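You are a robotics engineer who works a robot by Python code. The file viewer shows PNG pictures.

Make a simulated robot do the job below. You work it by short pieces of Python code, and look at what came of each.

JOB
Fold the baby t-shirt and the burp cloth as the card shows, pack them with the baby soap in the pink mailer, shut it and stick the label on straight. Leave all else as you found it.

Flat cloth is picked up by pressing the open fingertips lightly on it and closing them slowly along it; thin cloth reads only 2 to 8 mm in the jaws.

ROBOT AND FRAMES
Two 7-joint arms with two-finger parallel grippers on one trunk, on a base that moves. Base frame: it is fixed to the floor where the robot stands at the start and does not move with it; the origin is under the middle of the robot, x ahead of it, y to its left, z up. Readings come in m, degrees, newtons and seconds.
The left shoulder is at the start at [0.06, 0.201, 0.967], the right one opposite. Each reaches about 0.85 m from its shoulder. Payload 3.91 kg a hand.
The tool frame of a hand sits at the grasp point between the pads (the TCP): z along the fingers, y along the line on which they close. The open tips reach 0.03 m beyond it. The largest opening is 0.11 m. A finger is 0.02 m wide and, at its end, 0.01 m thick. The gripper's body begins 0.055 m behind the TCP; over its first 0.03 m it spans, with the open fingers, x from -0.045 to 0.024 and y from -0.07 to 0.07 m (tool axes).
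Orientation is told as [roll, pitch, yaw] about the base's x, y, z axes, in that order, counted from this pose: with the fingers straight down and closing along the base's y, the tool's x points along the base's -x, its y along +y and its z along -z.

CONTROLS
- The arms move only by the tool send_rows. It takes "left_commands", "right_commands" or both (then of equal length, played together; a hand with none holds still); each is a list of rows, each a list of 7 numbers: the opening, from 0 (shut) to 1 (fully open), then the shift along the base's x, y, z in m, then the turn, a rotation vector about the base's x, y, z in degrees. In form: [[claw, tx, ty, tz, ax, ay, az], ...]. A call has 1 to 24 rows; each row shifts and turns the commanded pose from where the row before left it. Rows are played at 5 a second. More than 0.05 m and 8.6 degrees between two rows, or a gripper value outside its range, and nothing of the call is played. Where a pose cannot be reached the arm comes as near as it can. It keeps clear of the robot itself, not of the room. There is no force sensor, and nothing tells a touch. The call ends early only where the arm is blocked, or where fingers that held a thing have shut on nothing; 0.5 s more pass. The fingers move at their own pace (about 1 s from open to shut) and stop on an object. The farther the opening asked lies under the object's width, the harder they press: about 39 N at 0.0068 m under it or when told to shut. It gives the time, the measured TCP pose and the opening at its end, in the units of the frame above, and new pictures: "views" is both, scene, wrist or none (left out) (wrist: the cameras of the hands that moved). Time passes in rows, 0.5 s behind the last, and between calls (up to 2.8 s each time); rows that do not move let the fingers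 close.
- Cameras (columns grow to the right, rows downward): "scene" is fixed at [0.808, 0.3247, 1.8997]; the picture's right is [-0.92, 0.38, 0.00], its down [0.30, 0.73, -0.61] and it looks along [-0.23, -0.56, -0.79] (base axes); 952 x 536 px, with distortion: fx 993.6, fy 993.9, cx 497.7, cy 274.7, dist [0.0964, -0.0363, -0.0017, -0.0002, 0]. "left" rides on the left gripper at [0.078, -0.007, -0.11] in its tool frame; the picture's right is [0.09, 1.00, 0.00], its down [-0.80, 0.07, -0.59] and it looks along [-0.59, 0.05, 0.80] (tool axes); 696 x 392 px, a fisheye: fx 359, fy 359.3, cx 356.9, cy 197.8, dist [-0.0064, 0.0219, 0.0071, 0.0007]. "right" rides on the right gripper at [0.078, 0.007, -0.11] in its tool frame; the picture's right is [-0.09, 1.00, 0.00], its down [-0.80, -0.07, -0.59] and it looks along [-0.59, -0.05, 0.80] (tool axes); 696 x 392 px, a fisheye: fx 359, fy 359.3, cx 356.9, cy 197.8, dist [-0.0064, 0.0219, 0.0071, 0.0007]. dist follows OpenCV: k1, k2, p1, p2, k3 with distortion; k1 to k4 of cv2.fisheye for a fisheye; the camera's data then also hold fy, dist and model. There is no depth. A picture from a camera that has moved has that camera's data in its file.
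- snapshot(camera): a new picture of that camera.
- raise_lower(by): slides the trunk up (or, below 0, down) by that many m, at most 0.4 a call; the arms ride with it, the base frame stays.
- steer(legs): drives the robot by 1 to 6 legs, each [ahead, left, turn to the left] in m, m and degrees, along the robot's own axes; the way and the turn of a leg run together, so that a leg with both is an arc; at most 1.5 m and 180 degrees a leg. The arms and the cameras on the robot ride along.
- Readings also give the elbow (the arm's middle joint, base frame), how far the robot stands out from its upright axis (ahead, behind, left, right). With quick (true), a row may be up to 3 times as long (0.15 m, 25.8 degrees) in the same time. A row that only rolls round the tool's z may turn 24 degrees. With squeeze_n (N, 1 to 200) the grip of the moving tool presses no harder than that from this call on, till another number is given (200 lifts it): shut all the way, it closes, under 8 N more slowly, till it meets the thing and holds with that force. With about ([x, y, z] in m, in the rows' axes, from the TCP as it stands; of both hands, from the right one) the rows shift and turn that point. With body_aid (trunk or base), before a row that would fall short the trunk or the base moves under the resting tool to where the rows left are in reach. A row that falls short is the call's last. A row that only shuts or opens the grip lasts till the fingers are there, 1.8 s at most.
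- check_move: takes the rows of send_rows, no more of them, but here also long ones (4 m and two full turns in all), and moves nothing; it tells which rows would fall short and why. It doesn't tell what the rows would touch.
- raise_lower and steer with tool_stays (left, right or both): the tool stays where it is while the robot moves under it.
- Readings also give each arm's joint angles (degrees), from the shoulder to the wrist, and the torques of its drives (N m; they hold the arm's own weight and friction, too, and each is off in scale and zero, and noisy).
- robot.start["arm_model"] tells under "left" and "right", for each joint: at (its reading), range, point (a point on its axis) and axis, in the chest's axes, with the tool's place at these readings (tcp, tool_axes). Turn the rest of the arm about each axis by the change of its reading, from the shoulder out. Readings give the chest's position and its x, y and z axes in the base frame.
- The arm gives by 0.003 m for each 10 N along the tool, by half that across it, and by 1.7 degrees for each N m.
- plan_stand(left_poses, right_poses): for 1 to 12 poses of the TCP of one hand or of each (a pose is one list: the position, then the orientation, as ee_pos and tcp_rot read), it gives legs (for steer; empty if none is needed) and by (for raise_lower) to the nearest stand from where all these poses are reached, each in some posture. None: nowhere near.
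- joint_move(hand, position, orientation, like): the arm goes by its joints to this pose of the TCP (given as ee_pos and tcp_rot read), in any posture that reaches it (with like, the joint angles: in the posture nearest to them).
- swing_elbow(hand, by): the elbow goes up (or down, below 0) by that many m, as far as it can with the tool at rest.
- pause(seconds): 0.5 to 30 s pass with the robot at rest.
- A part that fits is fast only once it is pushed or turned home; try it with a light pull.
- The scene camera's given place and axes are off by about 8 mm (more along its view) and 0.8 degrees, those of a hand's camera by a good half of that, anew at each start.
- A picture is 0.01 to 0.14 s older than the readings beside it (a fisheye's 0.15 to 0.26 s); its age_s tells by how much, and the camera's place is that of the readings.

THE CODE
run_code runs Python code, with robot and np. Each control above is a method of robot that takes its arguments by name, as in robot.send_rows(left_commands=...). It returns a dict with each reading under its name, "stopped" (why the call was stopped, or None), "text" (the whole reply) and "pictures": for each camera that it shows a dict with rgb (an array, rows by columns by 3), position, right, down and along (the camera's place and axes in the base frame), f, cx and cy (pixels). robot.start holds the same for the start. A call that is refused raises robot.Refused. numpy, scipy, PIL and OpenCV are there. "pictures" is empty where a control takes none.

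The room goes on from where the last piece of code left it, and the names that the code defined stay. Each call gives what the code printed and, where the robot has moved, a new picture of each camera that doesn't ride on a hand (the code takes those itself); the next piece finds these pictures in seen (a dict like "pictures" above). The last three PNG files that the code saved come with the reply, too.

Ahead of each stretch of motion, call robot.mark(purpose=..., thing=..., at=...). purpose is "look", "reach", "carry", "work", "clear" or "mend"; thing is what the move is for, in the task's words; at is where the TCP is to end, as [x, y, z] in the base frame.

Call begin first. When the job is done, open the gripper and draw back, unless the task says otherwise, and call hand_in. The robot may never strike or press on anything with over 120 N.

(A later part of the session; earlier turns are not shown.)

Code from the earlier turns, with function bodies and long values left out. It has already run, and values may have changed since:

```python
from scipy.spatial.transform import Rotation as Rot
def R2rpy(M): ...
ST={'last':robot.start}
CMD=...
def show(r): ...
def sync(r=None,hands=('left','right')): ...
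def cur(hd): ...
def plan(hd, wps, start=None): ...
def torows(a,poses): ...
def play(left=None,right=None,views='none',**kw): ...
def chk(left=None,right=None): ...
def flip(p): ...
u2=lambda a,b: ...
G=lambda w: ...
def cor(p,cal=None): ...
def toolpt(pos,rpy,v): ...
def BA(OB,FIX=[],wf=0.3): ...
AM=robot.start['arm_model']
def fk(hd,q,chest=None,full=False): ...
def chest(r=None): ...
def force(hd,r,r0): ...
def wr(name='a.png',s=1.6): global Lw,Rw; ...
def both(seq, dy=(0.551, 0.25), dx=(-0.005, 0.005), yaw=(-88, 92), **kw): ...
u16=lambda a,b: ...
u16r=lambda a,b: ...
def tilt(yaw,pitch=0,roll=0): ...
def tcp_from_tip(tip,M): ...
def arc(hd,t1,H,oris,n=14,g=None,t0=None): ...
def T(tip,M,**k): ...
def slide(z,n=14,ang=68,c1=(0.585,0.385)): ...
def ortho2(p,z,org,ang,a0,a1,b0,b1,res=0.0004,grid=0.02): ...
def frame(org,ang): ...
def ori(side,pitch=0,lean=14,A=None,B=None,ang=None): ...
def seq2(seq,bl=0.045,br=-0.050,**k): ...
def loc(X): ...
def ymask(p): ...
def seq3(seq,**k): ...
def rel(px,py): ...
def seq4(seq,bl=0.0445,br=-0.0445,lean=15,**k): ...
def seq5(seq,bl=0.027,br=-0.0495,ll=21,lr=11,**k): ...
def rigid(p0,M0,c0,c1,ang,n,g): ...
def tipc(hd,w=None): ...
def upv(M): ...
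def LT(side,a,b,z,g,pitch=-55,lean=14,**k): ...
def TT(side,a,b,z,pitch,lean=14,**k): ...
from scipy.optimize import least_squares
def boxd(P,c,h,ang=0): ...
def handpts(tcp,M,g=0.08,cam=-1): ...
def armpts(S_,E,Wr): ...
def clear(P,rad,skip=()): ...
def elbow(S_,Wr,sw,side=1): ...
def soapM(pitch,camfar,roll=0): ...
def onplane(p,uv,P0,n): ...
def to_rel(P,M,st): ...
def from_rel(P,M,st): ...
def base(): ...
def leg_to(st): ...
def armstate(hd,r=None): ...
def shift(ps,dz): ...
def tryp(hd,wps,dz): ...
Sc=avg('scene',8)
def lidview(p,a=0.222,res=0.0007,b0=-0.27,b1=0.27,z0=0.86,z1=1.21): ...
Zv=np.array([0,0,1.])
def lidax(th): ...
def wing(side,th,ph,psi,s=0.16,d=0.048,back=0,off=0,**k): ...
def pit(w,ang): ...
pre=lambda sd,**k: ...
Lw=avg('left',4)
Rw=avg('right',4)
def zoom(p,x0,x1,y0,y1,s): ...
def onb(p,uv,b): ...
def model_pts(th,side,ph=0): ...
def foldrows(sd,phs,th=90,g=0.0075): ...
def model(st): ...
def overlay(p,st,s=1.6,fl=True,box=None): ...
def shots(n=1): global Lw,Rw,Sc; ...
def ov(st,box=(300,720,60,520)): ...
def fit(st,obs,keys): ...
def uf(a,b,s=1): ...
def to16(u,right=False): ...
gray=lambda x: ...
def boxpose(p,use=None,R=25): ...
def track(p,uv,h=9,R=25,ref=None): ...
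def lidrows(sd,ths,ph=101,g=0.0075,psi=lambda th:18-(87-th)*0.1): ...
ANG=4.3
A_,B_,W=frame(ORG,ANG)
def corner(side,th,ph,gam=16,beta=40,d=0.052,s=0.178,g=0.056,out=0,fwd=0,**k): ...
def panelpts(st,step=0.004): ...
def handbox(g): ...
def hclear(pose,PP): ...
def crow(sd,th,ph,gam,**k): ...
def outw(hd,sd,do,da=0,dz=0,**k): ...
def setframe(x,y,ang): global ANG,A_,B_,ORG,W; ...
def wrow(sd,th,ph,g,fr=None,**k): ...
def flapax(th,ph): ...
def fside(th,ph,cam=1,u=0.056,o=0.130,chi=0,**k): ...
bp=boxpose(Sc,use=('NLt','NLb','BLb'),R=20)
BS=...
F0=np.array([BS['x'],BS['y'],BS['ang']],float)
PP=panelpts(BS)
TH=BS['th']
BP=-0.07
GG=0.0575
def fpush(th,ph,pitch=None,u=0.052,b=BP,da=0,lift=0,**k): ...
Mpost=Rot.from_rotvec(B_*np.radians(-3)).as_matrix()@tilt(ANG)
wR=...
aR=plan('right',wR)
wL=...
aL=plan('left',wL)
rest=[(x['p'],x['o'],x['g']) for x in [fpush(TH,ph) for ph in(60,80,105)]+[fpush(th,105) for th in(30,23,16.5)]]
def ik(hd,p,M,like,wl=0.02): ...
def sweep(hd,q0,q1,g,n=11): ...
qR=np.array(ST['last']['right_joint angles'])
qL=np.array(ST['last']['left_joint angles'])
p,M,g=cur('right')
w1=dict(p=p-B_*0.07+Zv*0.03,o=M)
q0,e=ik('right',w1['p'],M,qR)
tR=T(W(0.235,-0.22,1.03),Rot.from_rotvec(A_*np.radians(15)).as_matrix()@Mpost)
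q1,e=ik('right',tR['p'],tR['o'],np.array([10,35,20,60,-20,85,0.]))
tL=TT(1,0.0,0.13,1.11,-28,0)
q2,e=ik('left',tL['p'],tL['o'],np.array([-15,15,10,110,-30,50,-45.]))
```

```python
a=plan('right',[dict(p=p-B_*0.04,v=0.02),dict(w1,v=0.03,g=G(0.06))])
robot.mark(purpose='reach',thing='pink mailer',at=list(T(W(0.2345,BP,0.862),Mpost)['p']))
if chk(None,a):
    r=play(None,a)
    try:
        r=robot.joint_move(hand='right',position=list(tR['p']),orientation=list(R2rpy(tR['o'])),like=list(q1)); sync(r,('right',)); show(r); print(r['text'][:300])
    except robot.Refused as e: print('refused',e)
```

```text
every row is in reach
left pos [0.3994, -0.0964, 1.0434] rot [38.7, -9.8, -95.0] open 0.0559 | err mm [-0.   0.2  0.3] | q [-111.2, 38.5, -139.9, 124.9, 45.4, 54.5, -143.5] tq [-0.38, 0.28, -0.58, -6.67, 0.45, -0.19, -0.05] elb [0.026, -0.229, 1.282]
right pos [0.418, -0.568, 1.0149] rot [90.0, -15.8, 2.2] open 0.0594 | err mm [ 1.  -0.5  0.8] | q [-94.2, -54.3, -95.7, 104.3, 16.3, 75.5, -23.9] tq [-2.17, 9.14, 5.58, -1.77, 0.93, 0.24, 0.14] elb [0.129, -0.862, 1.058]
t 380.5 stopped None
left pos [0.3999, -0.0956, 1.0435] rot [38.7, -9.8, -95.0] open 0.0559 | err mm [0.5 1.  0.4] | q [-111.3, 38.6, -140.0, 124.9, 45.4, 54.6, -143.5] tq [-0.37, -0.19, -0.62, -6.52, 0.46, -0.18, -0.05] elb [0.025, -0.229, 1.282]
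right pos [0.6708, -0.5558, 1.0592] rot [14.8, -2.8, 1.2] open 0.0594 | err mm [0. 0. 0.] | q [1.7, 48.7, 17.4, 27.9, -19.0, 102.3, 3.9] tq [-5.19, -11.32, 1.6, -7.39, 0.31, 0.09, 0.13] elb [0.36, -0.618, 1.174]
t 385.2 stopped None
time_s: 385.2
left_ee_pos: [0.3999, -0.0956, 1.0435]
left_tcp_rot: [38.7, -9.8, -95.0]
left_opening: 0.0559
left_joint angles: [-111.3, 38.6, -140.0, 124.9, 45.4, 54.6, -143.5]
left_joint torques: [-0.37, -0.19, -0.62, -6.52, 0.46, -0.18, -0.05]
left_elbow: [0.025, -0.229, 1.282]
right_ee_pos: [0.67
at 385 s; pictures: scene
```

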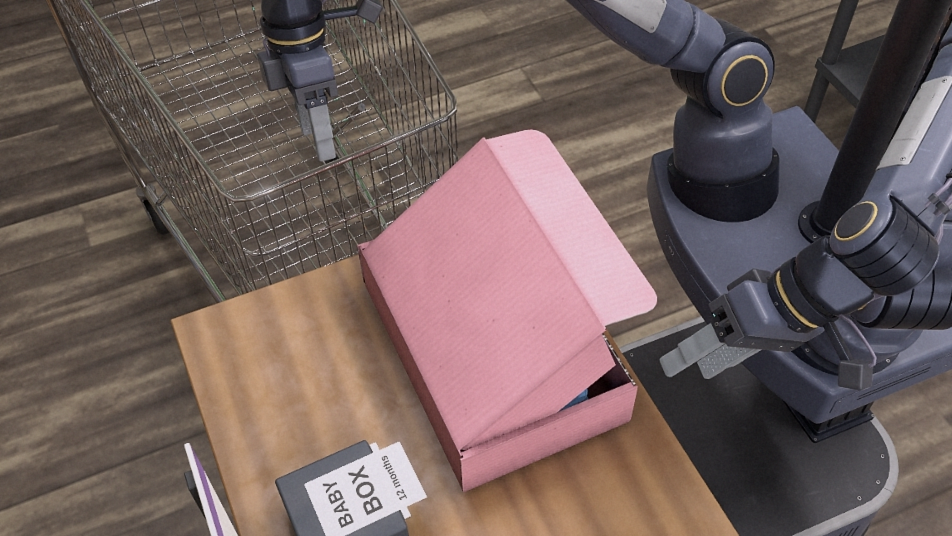

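```python
aR=plan('right',[T(W(0.25,-0.10,0.945),Mpost),T(W(0.241,BP,0.895),Mpost,v=0.03),T(W(0.2345,BP,0.862),Mpost,v=0.013)])
aL=plan('left',[TT(1,0.0,0.215,1.125,-34,8,n=6)])
print([hclear(x,PP)[0] for x in aR])
aL=aL+[aL[-1]]*(len(aR)-len(aL))
if chk(aL,aR):
    r=play(aL,aR); qL=np.array(r['left_joint angles'])
    tL=TT(1,0.005,0.0,1.11,-28,0)
    q2,e=ik('left',tL['p'],tL['o'],np.array([-25,20,10,100,-35,70,-40.])); print(np.round(q2),e); sweep('left',qL,q2,G(0.056))
    shots(); ov(BS,(330,750,60,520))
```

```text
[(0.1095, 'lid', 'f+'), (0.0924, 'lid', 'f-'), (0.0738, 'lid', 'f-'), (0.0608, 'lid', 'f+'), (0.0381, 'lid', 'f+'), (0.0154, 'rim', 'f+'), (0.007, 'rim', 'f+'), (0.0042, 'rim', 'f+'), (0.0014, 'rim', 'f+b')]
every row is in reach
left pos [0.4066, -0.1167, 1.15] rot [34.2, -6.6, -92.4] open 0.0559 | err mm [0.6 0.9 0.4] | q [-112.4, 40.8, -136.9, 103.7, 32.3, 71.2, -121.0] tq [-0.52, -0.79, -1.14, -6.51, 0.34, -0.42, -0.07] elb [0.018, -0.239, 1.277]
right pos [0.6635, -0.3985, 0.8915] rot [0.0, -3.1, 1.9] open 0.0594 | err mm [-1.4 -0.1 -0.5] | q [-12.8, 56.4, 9.9, 54.8, -29.4, 74.9, 25.9] tq [-5.31, -11.61, 2.25, -7.52, 0.06, 0.0, 0.16] elb [0.38, -0.54, 1.164]
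t 387.4 stopped None
[-41.  15.  18.  89. -39.  81. -28.] 1.6407547909309378e-05
0.0 [-0.017  0.221  1.151] elb [ 0.02 -0.24  1.28] (0.1122, 'fl', 'f-') arm 0.245
0.1 [-0.003  0.195  1.109] elb [ 0.05 -0.23  1.29] (0.0667, 'fl', 'f-') arm 0.245
0.2 [0.005 0.171 1.073] elb [ 0.07 -0.22  1.29] (0.0296, 'fl', 'f-') arm 0.218
0.3 [0.008 0.149 1.046] elb [ 0.1  -0.21  1.3 ] (0.0036, 'fl', 'f-') arm 0.191
0.4 [0.009 0.126 1.028] elb [ 0.12 -0.19  1.3 ] (-0.0045, 'fl', 'f-') arm 0.172
0.5 [0.009 0.103 1.02 ] elb [ 0.14 -0.17  1.3 ] (-0.0058, 'fl', 'f+b') arm 0.162
0.6 [0.008 0.08  1.022] elb [ 0.15 -0.15  1.3 ] (-0.0037, 'fl', 'f-') arm 0.165
0.7 [0.007 0.057 1.035] elb [ 0.16 -0.13  1.3 ] (-0.0049, 'fl', 'f-') arm 0.178
0.8 [0.005 0.036 1.059] elb [ 0.17 -0.11  1.3 ] (0.0128, 'fl', 'f-') arm 0.202
0.9 [0.    0.016 1.093] elb [ 0.17 -0.09  1.3 ] (0.0434, 'fl', 'f-') arm 0.232
1.0 [-0.009  0.     1.136] elb [ 0.17 -0.07  1.29] (0.0844, 'fl', 'f-') arm 0.234
at 387 s; pictures: scene, a.png, b.png
```

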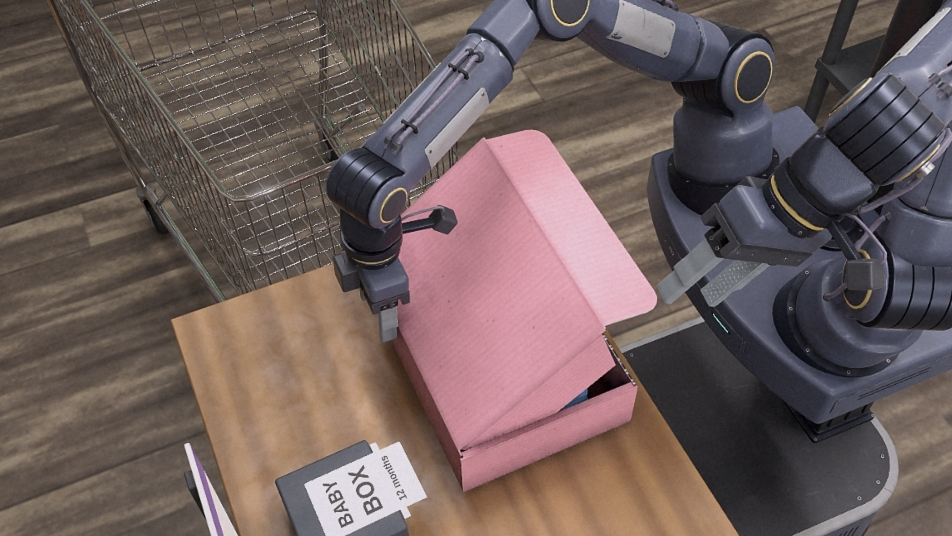

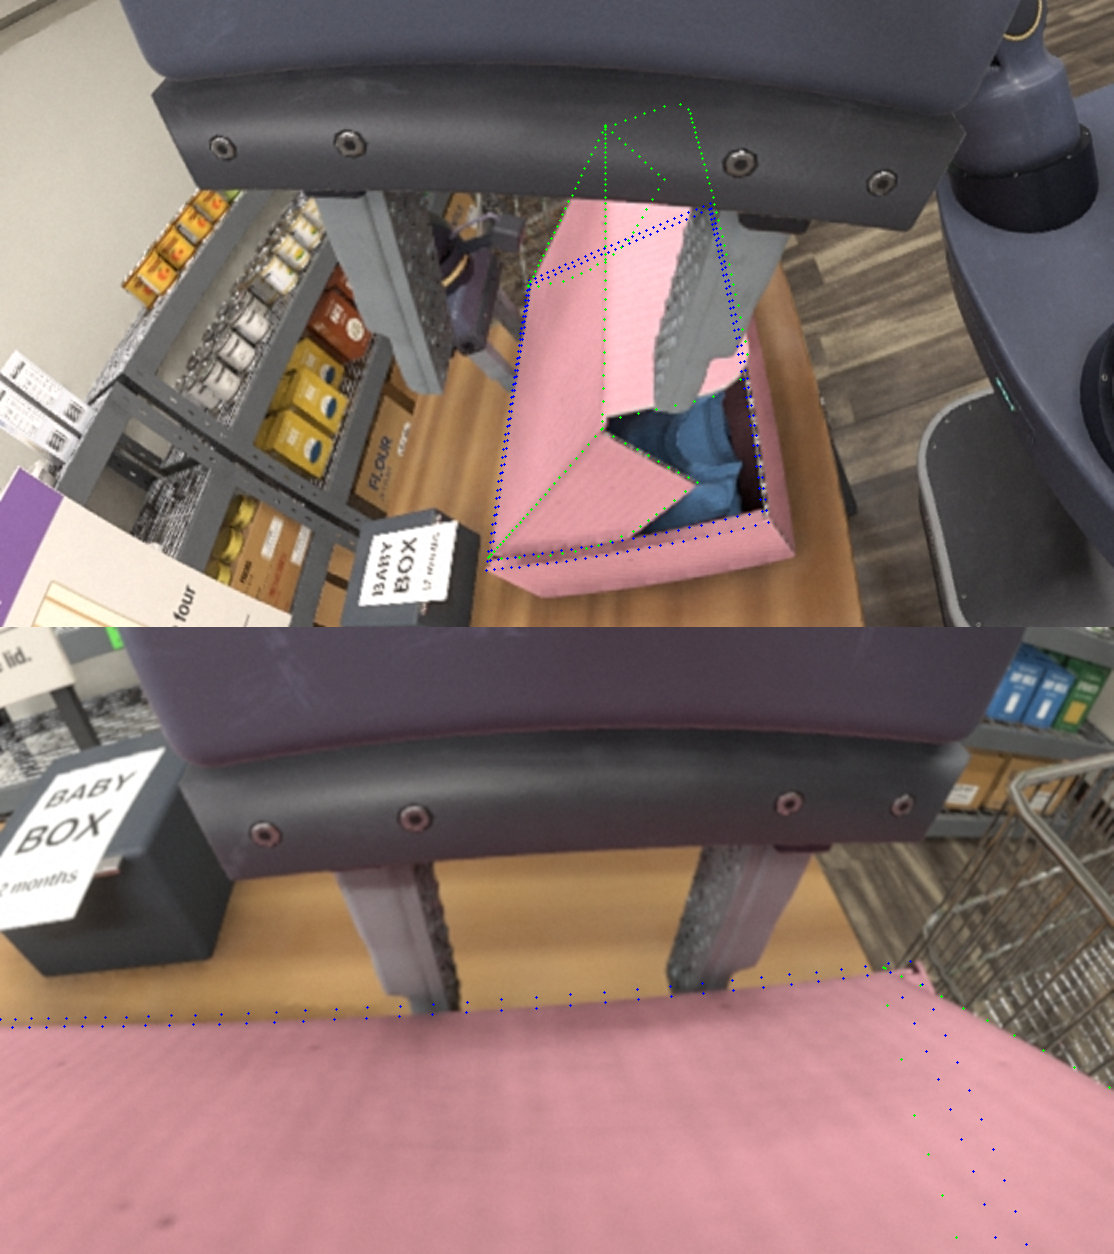

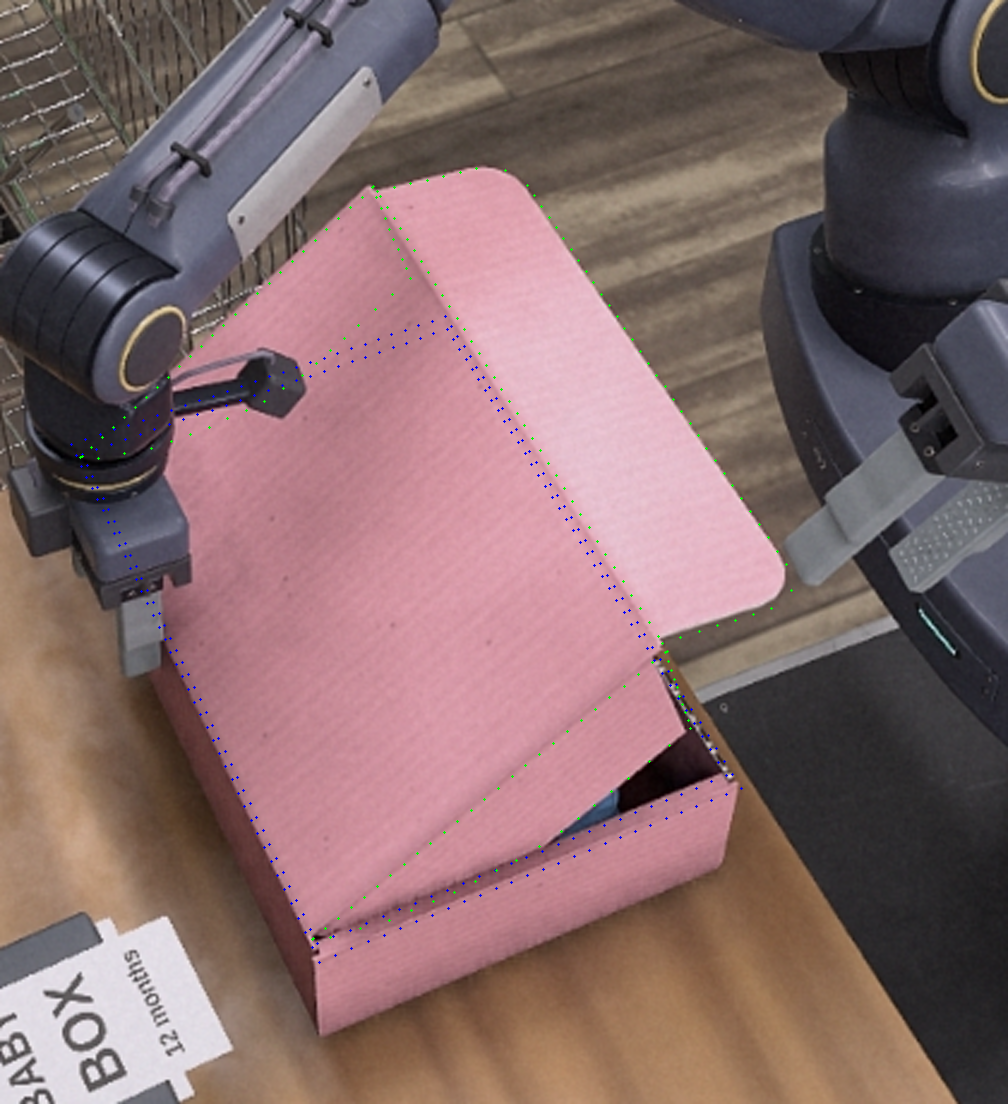

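```python
tL=TT(1,0.005,0.0,1.125,-28,0)
q2,e=ik('left',tL['p'],tL['o'],np.array([-25,20,10,100,-35,70,-40.]))
robot.mark(purpose='reach',thing='mailer flap',at=list(fpush(TH,44,-28,u=0.056)['p']))
try:
    r=robot.joint_move(hand='left',position=list(tL['p']),orientation=list(R2rpy(tL['o'])),like=list(q2)); sync(r,('left',)); show(r)
    aL=plan('left',[fpush(TH,44,-28,u=0.056,lift=0.045,b=BP+0.012),fpush(TH,44,-28,u=0.056,lift=0.014,v=0.02)])
    print(robot.check_move(left_commands=torows(cur('left'),aL+rest))['text'][:400])
except robot.Refused as e: print('refused',e)
```

```text
left pos [0.4207, -0.337, 1.1518] rot [27.8, 0.3, -88.3] open 0.0559 | err mm [0. 0. 0.] | q [-41.4, 14.7, 18.1, 85.9, -39.1, 83.9, -29.4] tq [-1.51, -6.69, 1.92, -6.01, -0.53, -0.22, -0.05] elb [0.165, -0.075, 1.293]
right pos [0.6636, -0.3984, 0.892] rot [0.0, -3.1, 2.0] open 0.0594 | err mm [-1.3 -0.   0. ] | q [-12.8, 56.3, 10.0, 54.8, -29.3, 74.9, 25.9] tq [-5.56, -11.31, 2.24, -7.71, 0.07, 0.04, 0.17] elb [0.38, -0.54, 1.164]
t 393.0 stopped None
every row is in reach
at 393 s; pictures: scene
```

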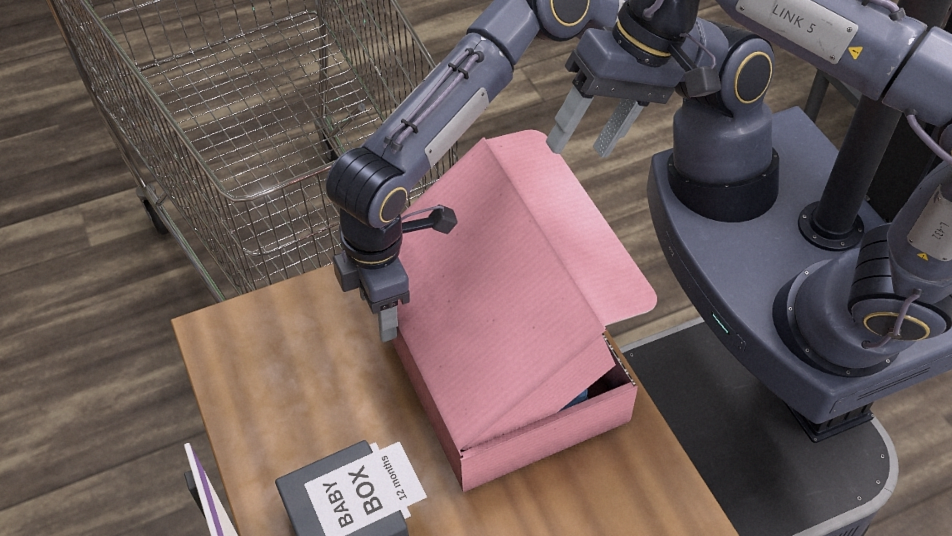

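```python
import inspect
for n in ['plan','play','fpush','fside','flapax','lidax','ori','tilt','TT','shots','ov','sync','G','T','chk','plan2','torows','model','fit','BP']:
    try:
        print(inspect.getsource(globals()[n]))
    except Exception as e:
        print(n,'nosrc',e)
print(CMD)
print(BS)
print(np.round(np.array(aL),4) if not isinstance(aL,tuple) else aL)
```

```text
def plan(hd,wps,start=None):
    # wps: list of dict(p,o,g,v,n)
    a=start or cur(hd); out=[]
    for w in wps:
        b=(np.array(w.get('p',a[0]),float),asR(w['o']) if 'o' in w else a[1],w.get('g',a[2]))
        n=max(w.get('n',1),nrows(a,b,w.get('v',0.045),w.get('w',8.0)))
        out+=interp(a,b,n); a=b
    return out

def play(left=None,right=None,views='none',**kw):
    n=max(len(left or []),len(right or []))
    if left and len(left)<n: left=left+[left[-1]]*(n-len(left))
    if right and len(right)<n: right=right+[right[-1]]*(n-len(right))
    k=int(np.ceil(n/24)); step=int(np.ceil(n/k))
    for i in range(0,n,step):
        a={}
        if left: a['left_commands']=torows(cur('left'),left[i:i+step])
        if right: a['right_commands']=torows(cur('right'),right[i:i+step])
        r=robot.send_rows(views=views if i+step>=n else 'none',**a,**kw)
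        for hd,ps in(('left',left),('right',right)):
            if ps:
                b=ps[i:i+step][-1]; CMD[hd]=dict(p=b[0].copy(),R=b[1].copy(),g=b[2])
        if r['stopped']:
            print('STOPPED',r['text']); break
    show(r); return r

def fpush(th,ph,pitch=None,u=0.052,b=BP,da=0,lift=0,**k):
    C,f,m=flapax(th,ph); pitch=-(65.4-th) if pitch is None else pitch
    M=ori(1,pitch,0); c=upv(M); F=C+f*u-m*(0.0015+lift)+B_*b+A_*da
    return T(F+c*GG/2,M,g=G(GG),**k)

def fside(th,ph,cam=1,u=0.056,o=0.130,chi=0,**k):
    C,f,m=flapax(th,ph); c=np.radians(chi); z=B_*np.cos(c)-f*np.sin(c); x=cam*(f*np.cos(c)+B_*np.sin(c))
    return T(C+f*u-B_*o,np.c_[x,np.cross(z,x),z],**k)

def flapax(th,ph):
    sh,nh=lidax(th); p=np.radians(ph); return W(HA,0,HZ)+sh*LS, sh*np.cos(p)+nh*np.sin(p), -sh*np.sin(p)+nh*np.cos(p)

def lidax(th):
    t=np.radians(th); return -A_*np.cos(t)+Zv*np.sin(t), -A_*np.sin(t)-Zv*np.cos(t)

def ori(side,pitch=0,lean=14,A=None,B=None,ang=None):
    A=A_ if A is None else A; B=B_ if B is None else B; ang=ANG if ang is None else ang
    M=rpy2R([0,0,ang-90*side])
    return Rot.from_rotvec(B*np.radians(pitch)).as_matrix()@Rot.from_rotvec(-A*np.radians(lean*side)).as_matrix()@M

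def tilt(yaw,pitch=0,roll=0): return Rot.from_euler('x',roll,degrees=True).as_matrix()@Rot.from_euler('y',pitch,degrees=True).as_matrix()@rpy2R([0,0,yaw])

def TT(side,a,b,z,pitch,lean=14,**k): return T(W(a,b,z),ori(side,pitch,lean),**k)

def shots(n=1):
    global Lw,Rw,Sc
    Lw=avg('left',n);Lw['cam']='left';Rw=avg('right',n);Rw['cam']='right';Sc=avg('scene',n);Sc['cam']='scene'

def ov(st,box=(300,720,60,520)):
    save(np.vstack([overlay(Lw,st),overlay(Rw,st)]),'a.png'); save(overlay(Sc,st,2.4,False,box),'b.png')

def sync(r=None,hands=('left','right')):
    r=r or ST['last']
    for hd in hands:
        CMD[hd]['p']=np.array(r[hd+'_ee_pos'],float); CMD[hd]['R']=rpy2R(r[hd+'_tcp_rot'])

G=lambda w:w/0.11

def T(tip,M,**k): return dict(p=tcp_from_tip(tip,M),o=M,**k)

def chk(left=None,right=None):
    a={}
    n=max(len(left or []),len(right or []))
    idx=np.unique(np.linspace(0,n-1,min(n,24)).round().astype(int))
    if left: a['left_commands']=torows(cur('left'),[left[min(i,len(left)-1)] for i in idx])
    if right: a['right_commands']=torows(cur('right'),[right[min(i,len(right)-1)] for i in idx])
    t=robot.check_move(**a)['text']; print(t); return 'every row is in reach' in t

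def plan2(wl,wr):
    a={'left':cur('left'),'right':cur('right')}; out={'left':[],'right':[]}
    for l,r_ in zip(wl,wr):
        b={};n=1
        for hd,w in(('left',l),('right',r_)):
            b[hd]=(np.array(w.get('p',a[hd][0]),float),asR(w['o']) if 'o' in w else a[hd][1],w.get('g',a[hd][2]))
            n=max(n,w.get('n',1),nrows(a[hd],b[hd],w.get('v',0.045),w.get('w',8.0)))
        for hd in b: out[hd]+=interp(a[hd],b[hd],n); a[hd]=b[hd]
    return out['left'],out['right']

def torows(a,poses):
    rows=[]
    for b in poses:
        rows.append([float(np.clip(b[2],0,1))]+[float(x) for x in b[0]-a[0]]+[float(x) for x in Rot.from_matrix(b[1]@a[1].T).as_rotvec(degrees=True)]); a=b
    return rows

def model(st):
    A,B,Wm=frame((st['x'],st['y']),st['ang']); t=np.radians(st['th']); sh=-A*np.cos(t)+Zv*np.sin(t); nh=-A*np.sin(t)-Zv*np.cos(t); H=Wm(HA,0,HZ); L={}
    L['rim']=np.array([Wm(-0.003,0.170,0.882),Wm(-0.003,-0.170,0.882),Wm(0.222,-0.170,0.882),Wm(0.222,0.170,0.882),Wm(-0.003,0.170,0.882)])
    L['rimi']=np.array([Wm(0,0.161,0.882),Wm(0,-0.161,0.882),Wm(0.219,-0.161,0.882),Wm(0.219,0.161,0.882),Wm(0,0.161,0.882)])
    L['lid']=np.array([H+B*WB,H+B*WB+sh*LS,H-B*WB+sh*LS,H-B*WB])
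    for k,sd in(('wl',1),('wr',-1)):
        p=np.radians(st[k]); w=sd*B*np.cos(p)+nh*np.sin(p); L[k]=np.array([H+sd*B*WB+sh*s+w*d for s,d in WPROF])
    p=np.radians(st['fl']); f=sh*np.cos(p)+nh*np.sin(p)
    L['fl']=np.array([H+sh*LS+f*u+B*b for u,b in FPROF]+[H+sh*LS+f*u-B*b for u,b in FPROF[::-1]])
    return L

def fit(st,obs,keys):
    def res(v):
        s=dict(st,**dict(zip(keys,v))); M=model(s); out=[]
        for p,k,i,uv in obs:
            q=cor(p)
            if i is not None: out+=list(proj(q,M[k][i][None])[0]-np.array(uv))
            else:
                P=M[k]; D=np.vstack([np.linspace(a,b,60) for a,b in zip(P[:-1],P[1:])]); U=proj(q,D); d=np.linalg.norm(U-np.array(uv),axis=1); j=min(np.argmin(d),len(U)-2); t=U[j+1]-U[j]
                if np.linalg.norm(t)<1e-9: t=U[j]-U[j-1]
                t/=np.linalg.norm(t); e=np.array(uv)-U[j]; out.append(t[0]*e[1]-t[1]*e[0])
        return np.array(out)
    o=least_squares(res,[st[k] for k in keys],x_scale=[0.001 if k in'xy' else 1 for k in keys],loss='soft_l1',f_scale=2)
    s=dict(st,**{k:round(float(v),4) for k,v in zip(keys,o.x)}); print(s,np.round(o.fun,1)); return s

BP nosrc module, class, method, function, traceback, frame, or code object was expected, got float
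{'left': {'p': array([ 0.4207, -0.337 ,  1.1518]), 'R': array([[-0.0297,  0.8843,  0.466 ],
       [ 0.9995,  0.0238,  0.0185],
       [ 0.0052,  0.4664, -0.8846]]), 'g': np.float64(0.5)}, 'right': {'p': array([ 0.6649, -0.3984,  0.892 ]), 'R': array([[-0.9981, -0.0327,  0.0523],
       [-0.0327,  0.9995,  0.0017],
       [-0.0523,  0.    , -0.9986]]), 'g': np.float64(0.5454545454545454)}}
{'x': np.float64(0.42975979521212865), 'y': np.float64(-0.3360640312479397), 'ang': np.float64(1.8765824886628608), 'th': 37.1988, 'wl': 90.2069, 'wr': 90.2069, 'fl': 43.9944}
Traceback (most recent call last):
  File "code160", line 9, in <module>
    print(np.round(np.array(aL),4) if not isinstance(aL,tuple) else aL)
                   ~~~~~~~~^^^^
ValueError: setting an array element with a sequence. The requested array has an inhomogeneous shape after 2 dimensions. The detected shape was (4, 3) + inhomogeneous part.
at 393 s; pictures: none, as the robot has not moved
```

```python
print(BP,GG,[ (np.round(a[0],4),np.round(R2rpy(a[1]),1),round(a[2],3)) for a in aL])
shots(2); ov(BS)
print(robot.pause.__doc__)
print(ST['last']['text'])
```

```text
-0.07 0.0575 [(array([ 0.4239, -0.3656,  1.1237]), array([ 27.9,   0.2, -88.2]), np.float64(0.511)), (array([ 0.4271, -0.3942,  1.0955]), array([ 28. ,   0. , -88.1]), np.float64(0.523)), (array([ 0.4291, -0.4001,  1.0801]), array([ 28. ,   0. , -88.1]), np.float64(0.523)), (array([ 0.4312, -0.4061,  1.0648]), array([ 28. ,   0. , -88.1]), np.float64(0.523))]
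None
time_s: 393.0
left_ee_pos: [0.4207, -0.337, 1.1518]
left_tcp_rot: [27.8, 0.3, -88.3]
left_opening: 0.0559
left_joint angles: [-41.4, 14.7, 18.1, 85.9, -39.1, 83.9, -29.4]
left_joint torques: [-1.51, -6.69, 1.92, -6.01, -0.53, -0.22, -0.05]
left_elbow: [0.165, -0.075, 1.293]
right_ee_pos: [0.6636, -0.3984, 0.892]
right_tcp_rot: [0.0, -3.1, 2.0]
right_opening: 0.0594
right_joint angles: [-12.8, 56.3, 10.0, 54.8, -29.3, 74.9, 25.9]
right_joint torques: [-5.56, -11.31, 2.24, -7.71, 0.07, 0.04, 0.17]
right_elbow: [0.38, -0.54, 1.164]
trunk travel left (down, up): [-0.411, 0.179]
robot x, y, heading: [0.0442, -0.3392, 0.7]
stands out: [0.66, 0.29, 0.33, 0.29]
chest position: [0.0452, -0.3364, 0.9663]
chest axes: [[0.9999, 0.0115, -0.002], [-0.0115, 0.9999, 0.0], [0.002, 0.0, 1.0]]
at 393 s; pictures: a.png, b.png
```

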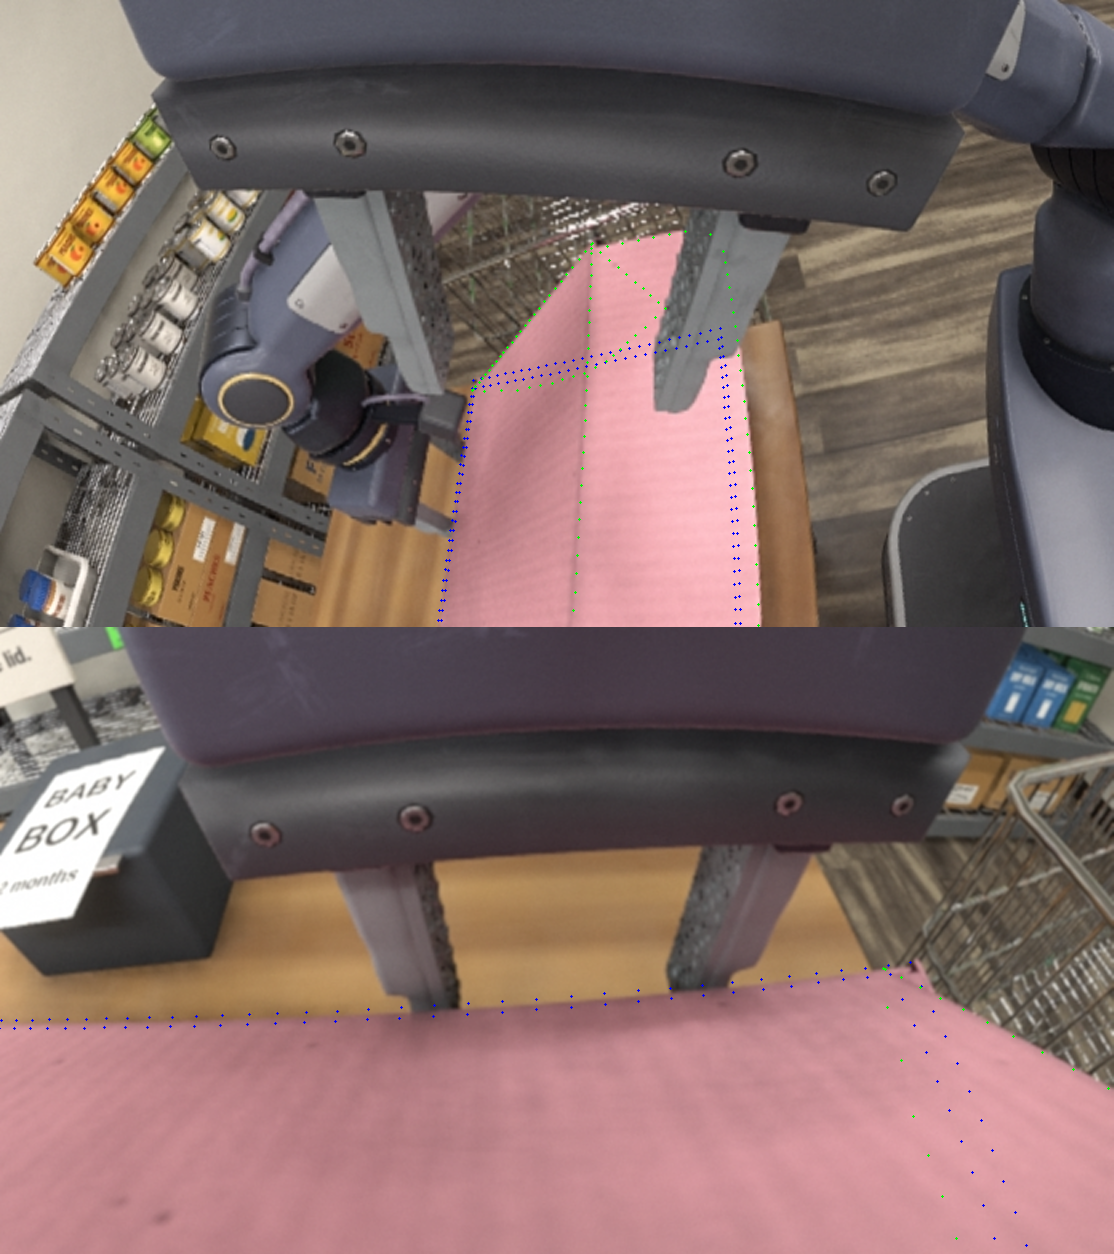

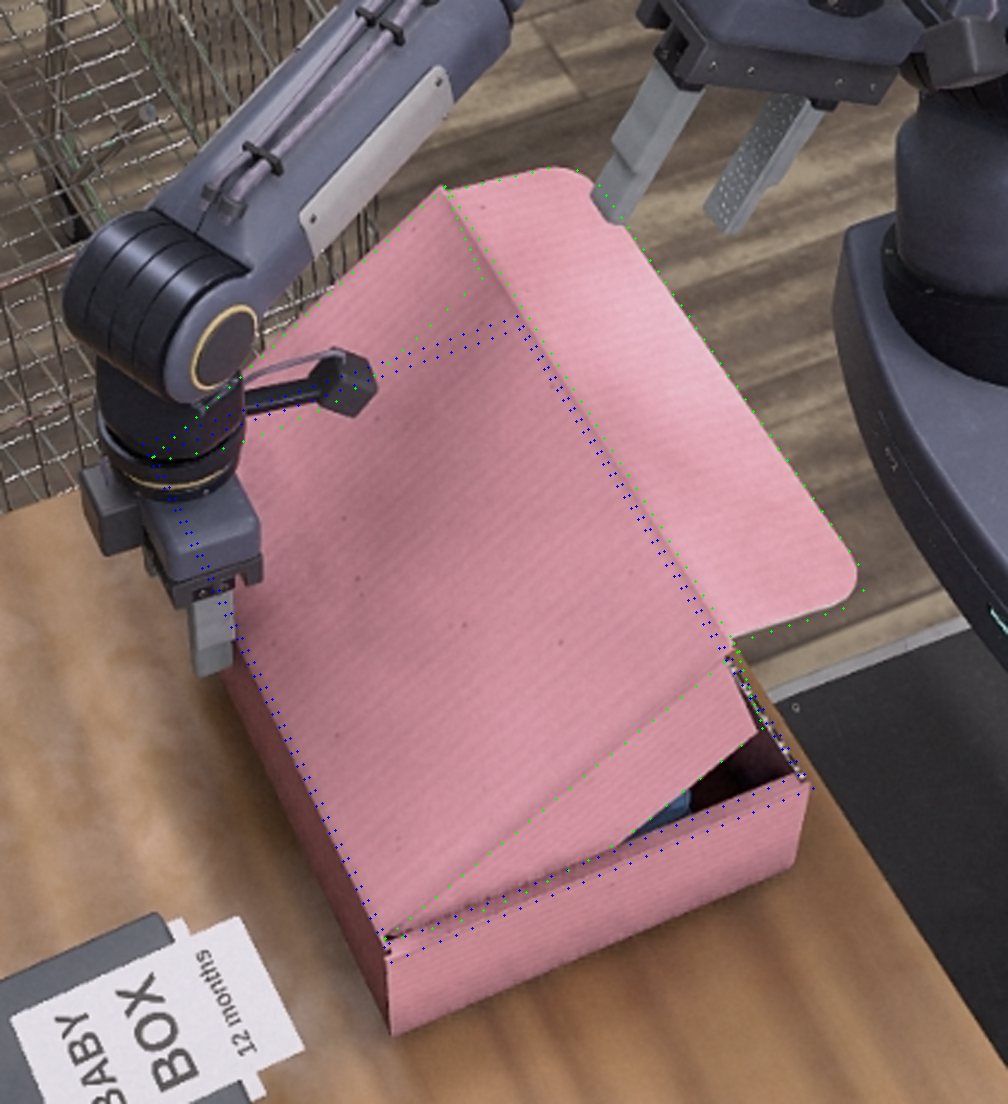

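```python
pa=plan('left',[fpush(TH,ph,-28.2,u=np.interp(ph,[44,105],[0.056,0.052]),v=0.012) for ph in (44,54,64,74,84,94,100,105)],start=aL[-1])
print(len(pa)); 
if chk(aL+pa):
    robot.mark(purpose='reach',thing='mailer flap',at=[float(x) for x in aL[-1][0]])
    r=play(aL)
    shots(1); ov(BS)
```

```text
9
every row is in reach
left pos [0.4308, -0.406, 1.0638] rot [28.0, -0.3, -87.8] open 0.0559 | err mm [-0.4  0.1 -1. ] | q [-44.7, 25.9, 17.2, 91.4, -44.2, 72.7, -15.8] tq [-2.15, -9.59, 2.54, -6.32, -0.49, -0.08, -0.09] elb [0.206, -0.126, 1.288]
right pos [0.6635, -0.3985, 0.892] rot [0.0, -3.1, 2.0] open 0.0594 | err mm [-1.4 -0.1  0. ] | q [-12.8, 56.3, 10.0, 54.8, -29.3, 74.9, 25.9] tq [-5.46, -11.3, 2.31, -7.85, 0.07, 0.05, 0.17] elb [0.38, -0.54, 1.164]
t 394.4 stopped None
at 394 s; pictures: scene, a.png, b.png
```

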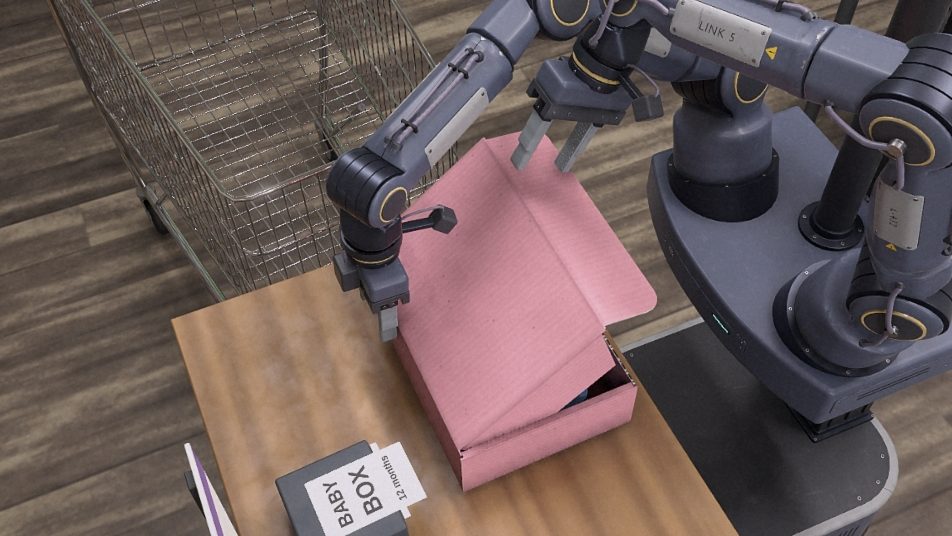

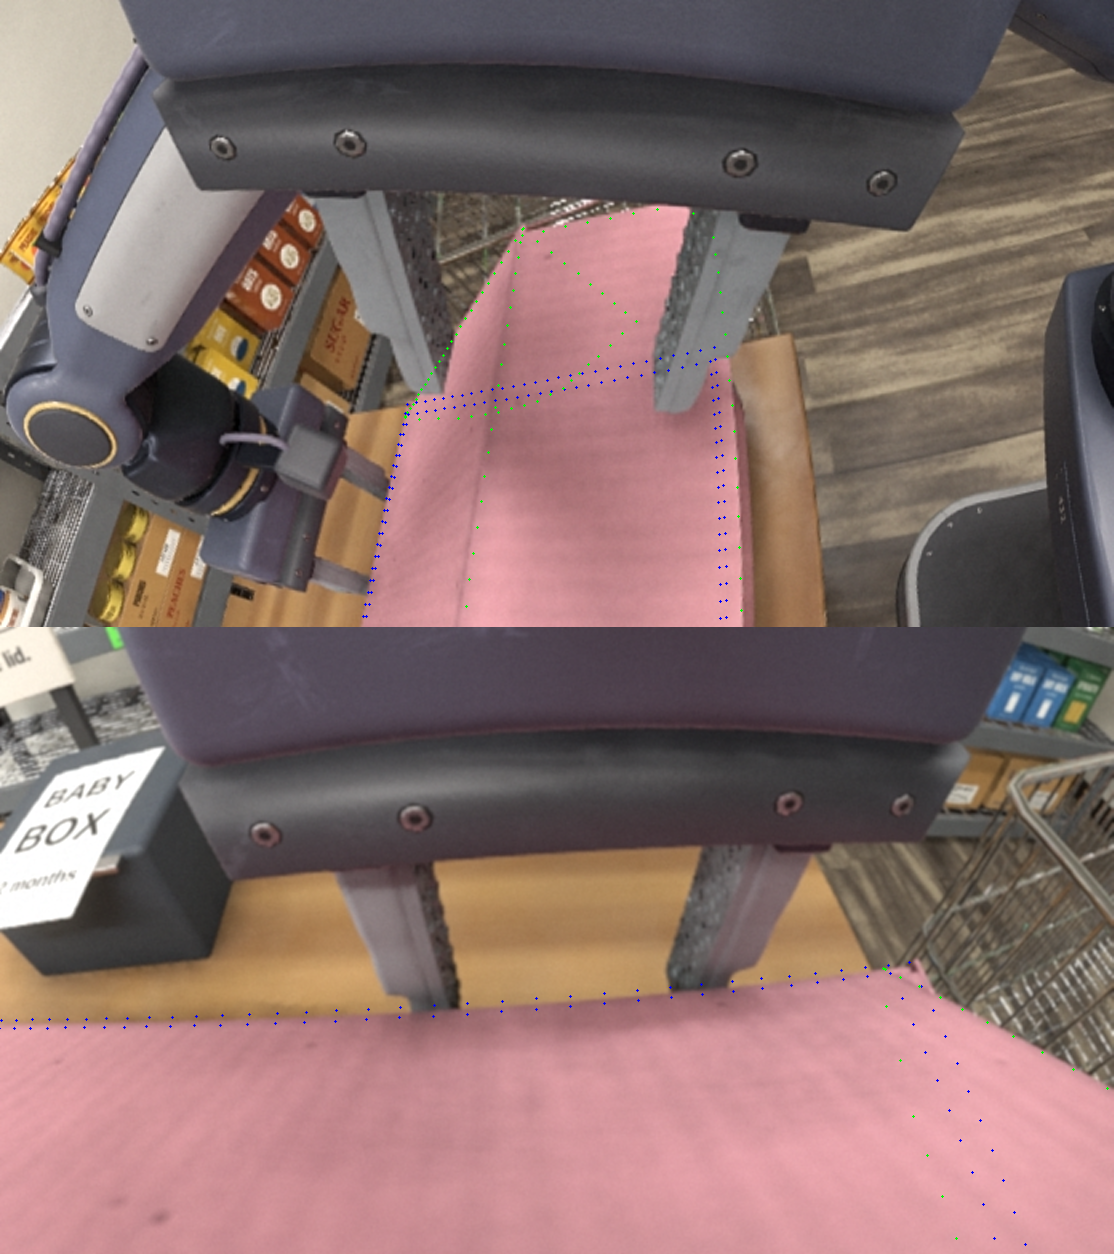

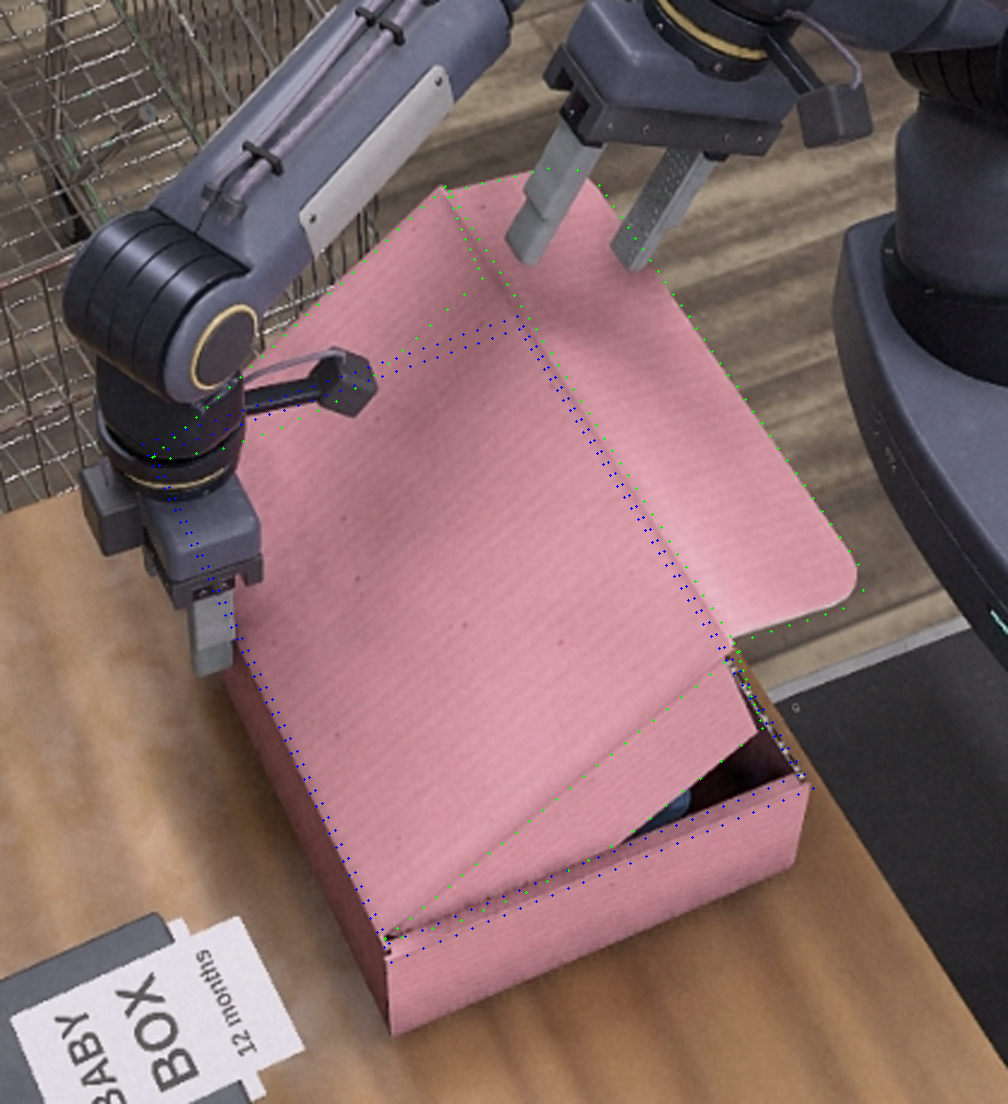

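```python
pa=plan('left',[fpush(TH,ph,-28.2,u=np.interp(ph,[44,105],[0.056,0.052]),v=0.012) for ph in (44,54,64,74)])
robot.mark(purpose='work',thing='mailer flap',at=[float(x) for x in pa[-1][0]])
r=play(pa)
shots(1); ov(dict(BS,fl=74))
```

```text
left pos [0.4426, -0.4058, 1.0255] rot [28.2, -0.2, -87.9] open 0.0564 | err mm [-1.7 -0.2  0.6] | q [-43.4, 28.2, 15.7, 95.4, -46.7, 66.6, -13.2] tq [-1.93, -8.91, 1.03, -5.72, -0.98, -0.22, -0.04] elb [0.217, -0.134, 1.284]
right pos [0.664, -0.3986, 0.8921] rot [0.0, -3.2, 2.0] open 0.0594 | err mm [-0.9 -0.2  0.1] | q [-12.8, 56.4, 10.0, 54.7, -29.4, 74.9, 25.9] tq [-5.77, -10.94, 2.19, -7.05, 0.18, 0.59, 0.2] elb [0.38, -0.54, 1.164]
t 395.8 stopped None
at 396 s; pictures: scene, a.png, b.png
```

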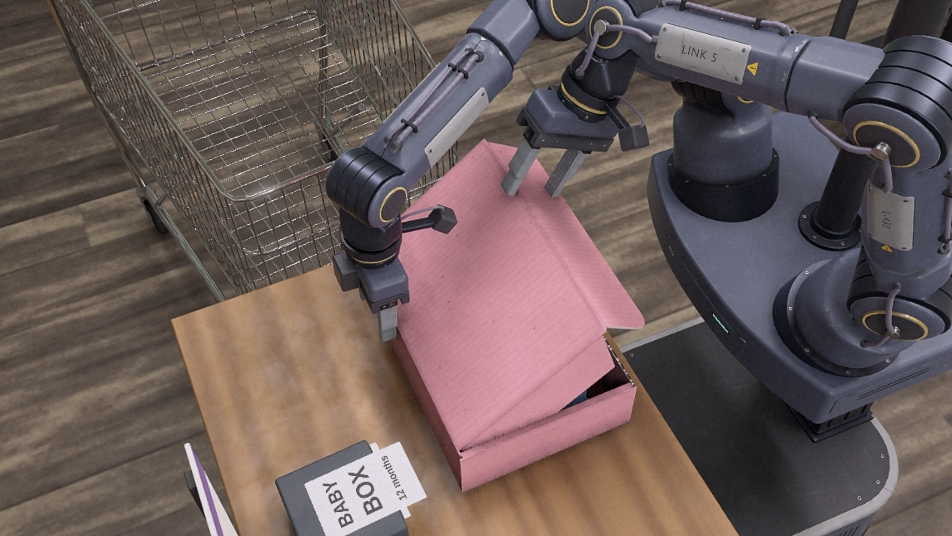

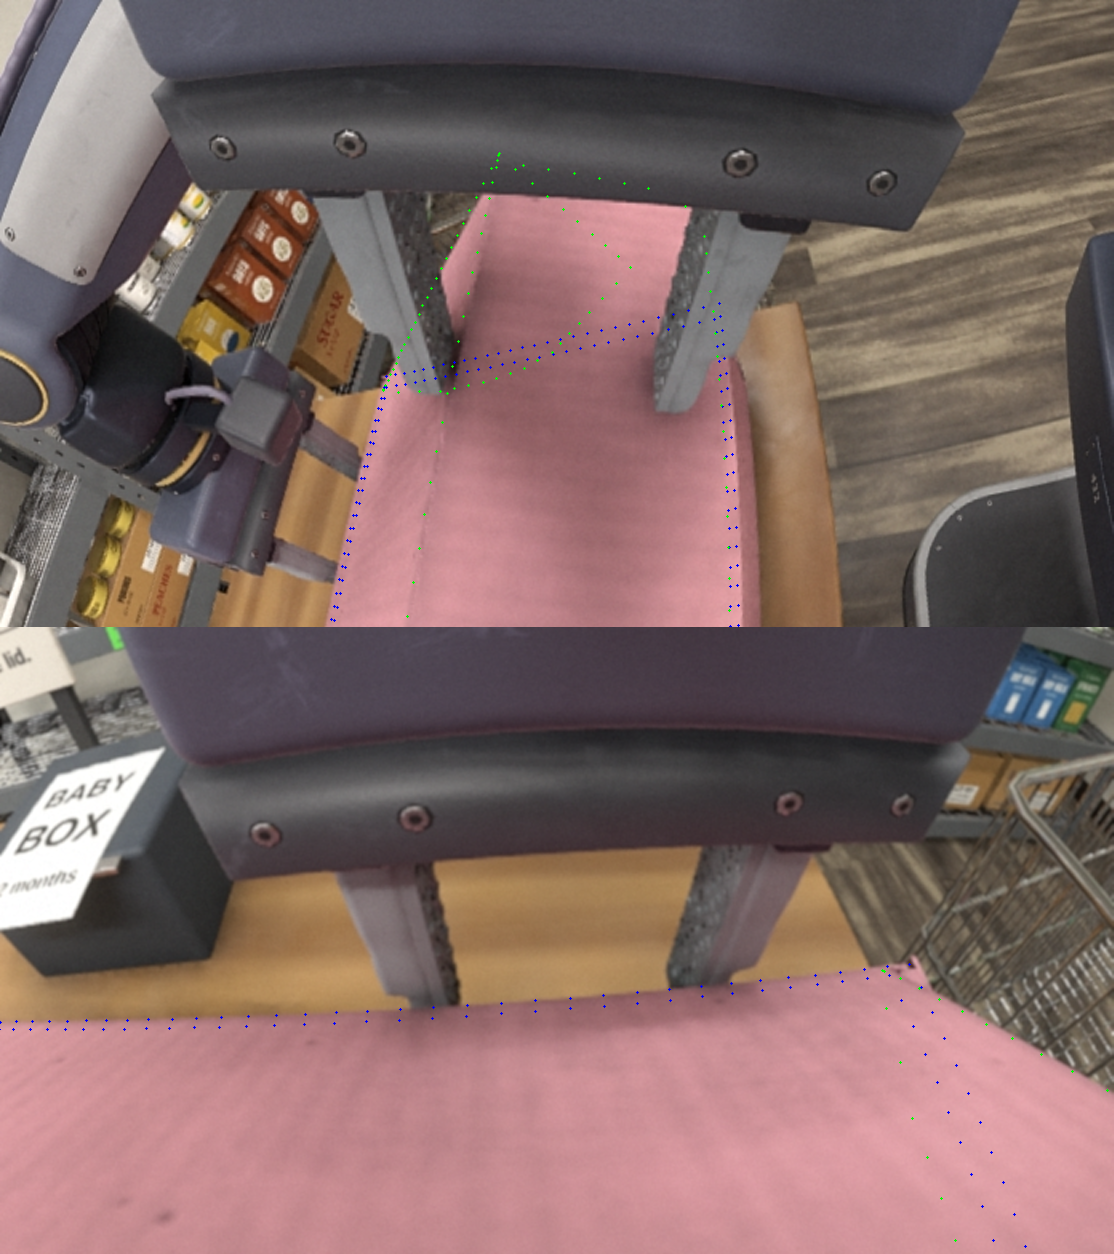

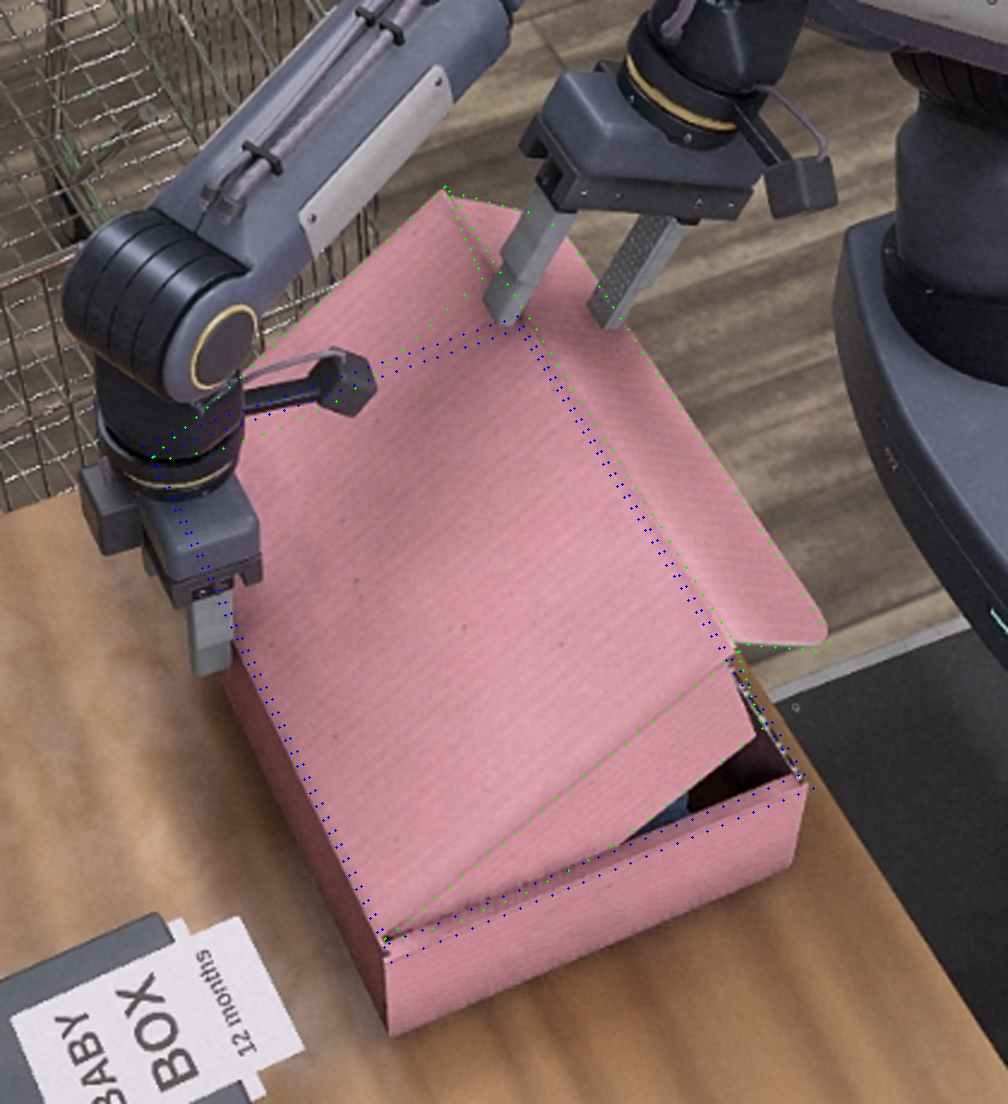

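```python
wp=[fpush(TH,ph,-28.2,u=np.interp(ph,[44,105],[0.056,0.052]),da=0.002,v=0.012) for ph in (84,94,101)]
wp+=[fpush(th,105,da=0.003,v=0.012) for th in (35,32,29,26)]
pa=plan('left',wp)
if chk(pa):
    robot.mark(purpose='work',thing='mailer flap',at=[float(x) for x in pa[-1][0]])
    r=play(pa)
    shots(1); ov(dict(BS,fl=105,th=26))
```

```text
every row is in reach
left pos [0.448, -0.4054, 0.9701] rot [39.5, -0.3, -88.1] open 0.0567 | err mm [-1.6  0.1 -0. ] | q [-48.8, 31.0, 9.4, 107.6, -64.6, 55.1, 6.5] tq [-1.74, -8.51, 0.83, -5.31, -0.92, 0.3, -0.04] elb [0.216, -0.157, 1.284]
right pos [0.6645, -0.3986, 0.8921] rot [0.0, -3.2, 2.0] open 0.0594 | err mm [-0.4 -0.2  0.1] | q [-12.8, 56.4, 10.0, 54.6, -29.4, 74.9, 25.9] tq [-5.62, -11.3, 2.48, -5.87, 0.3, 0.84, 0.16] elb [0.38, -0.54, 1.164]
t 397.6 stopped None
at 398 s; pictures: scene, a.png, b.png
```

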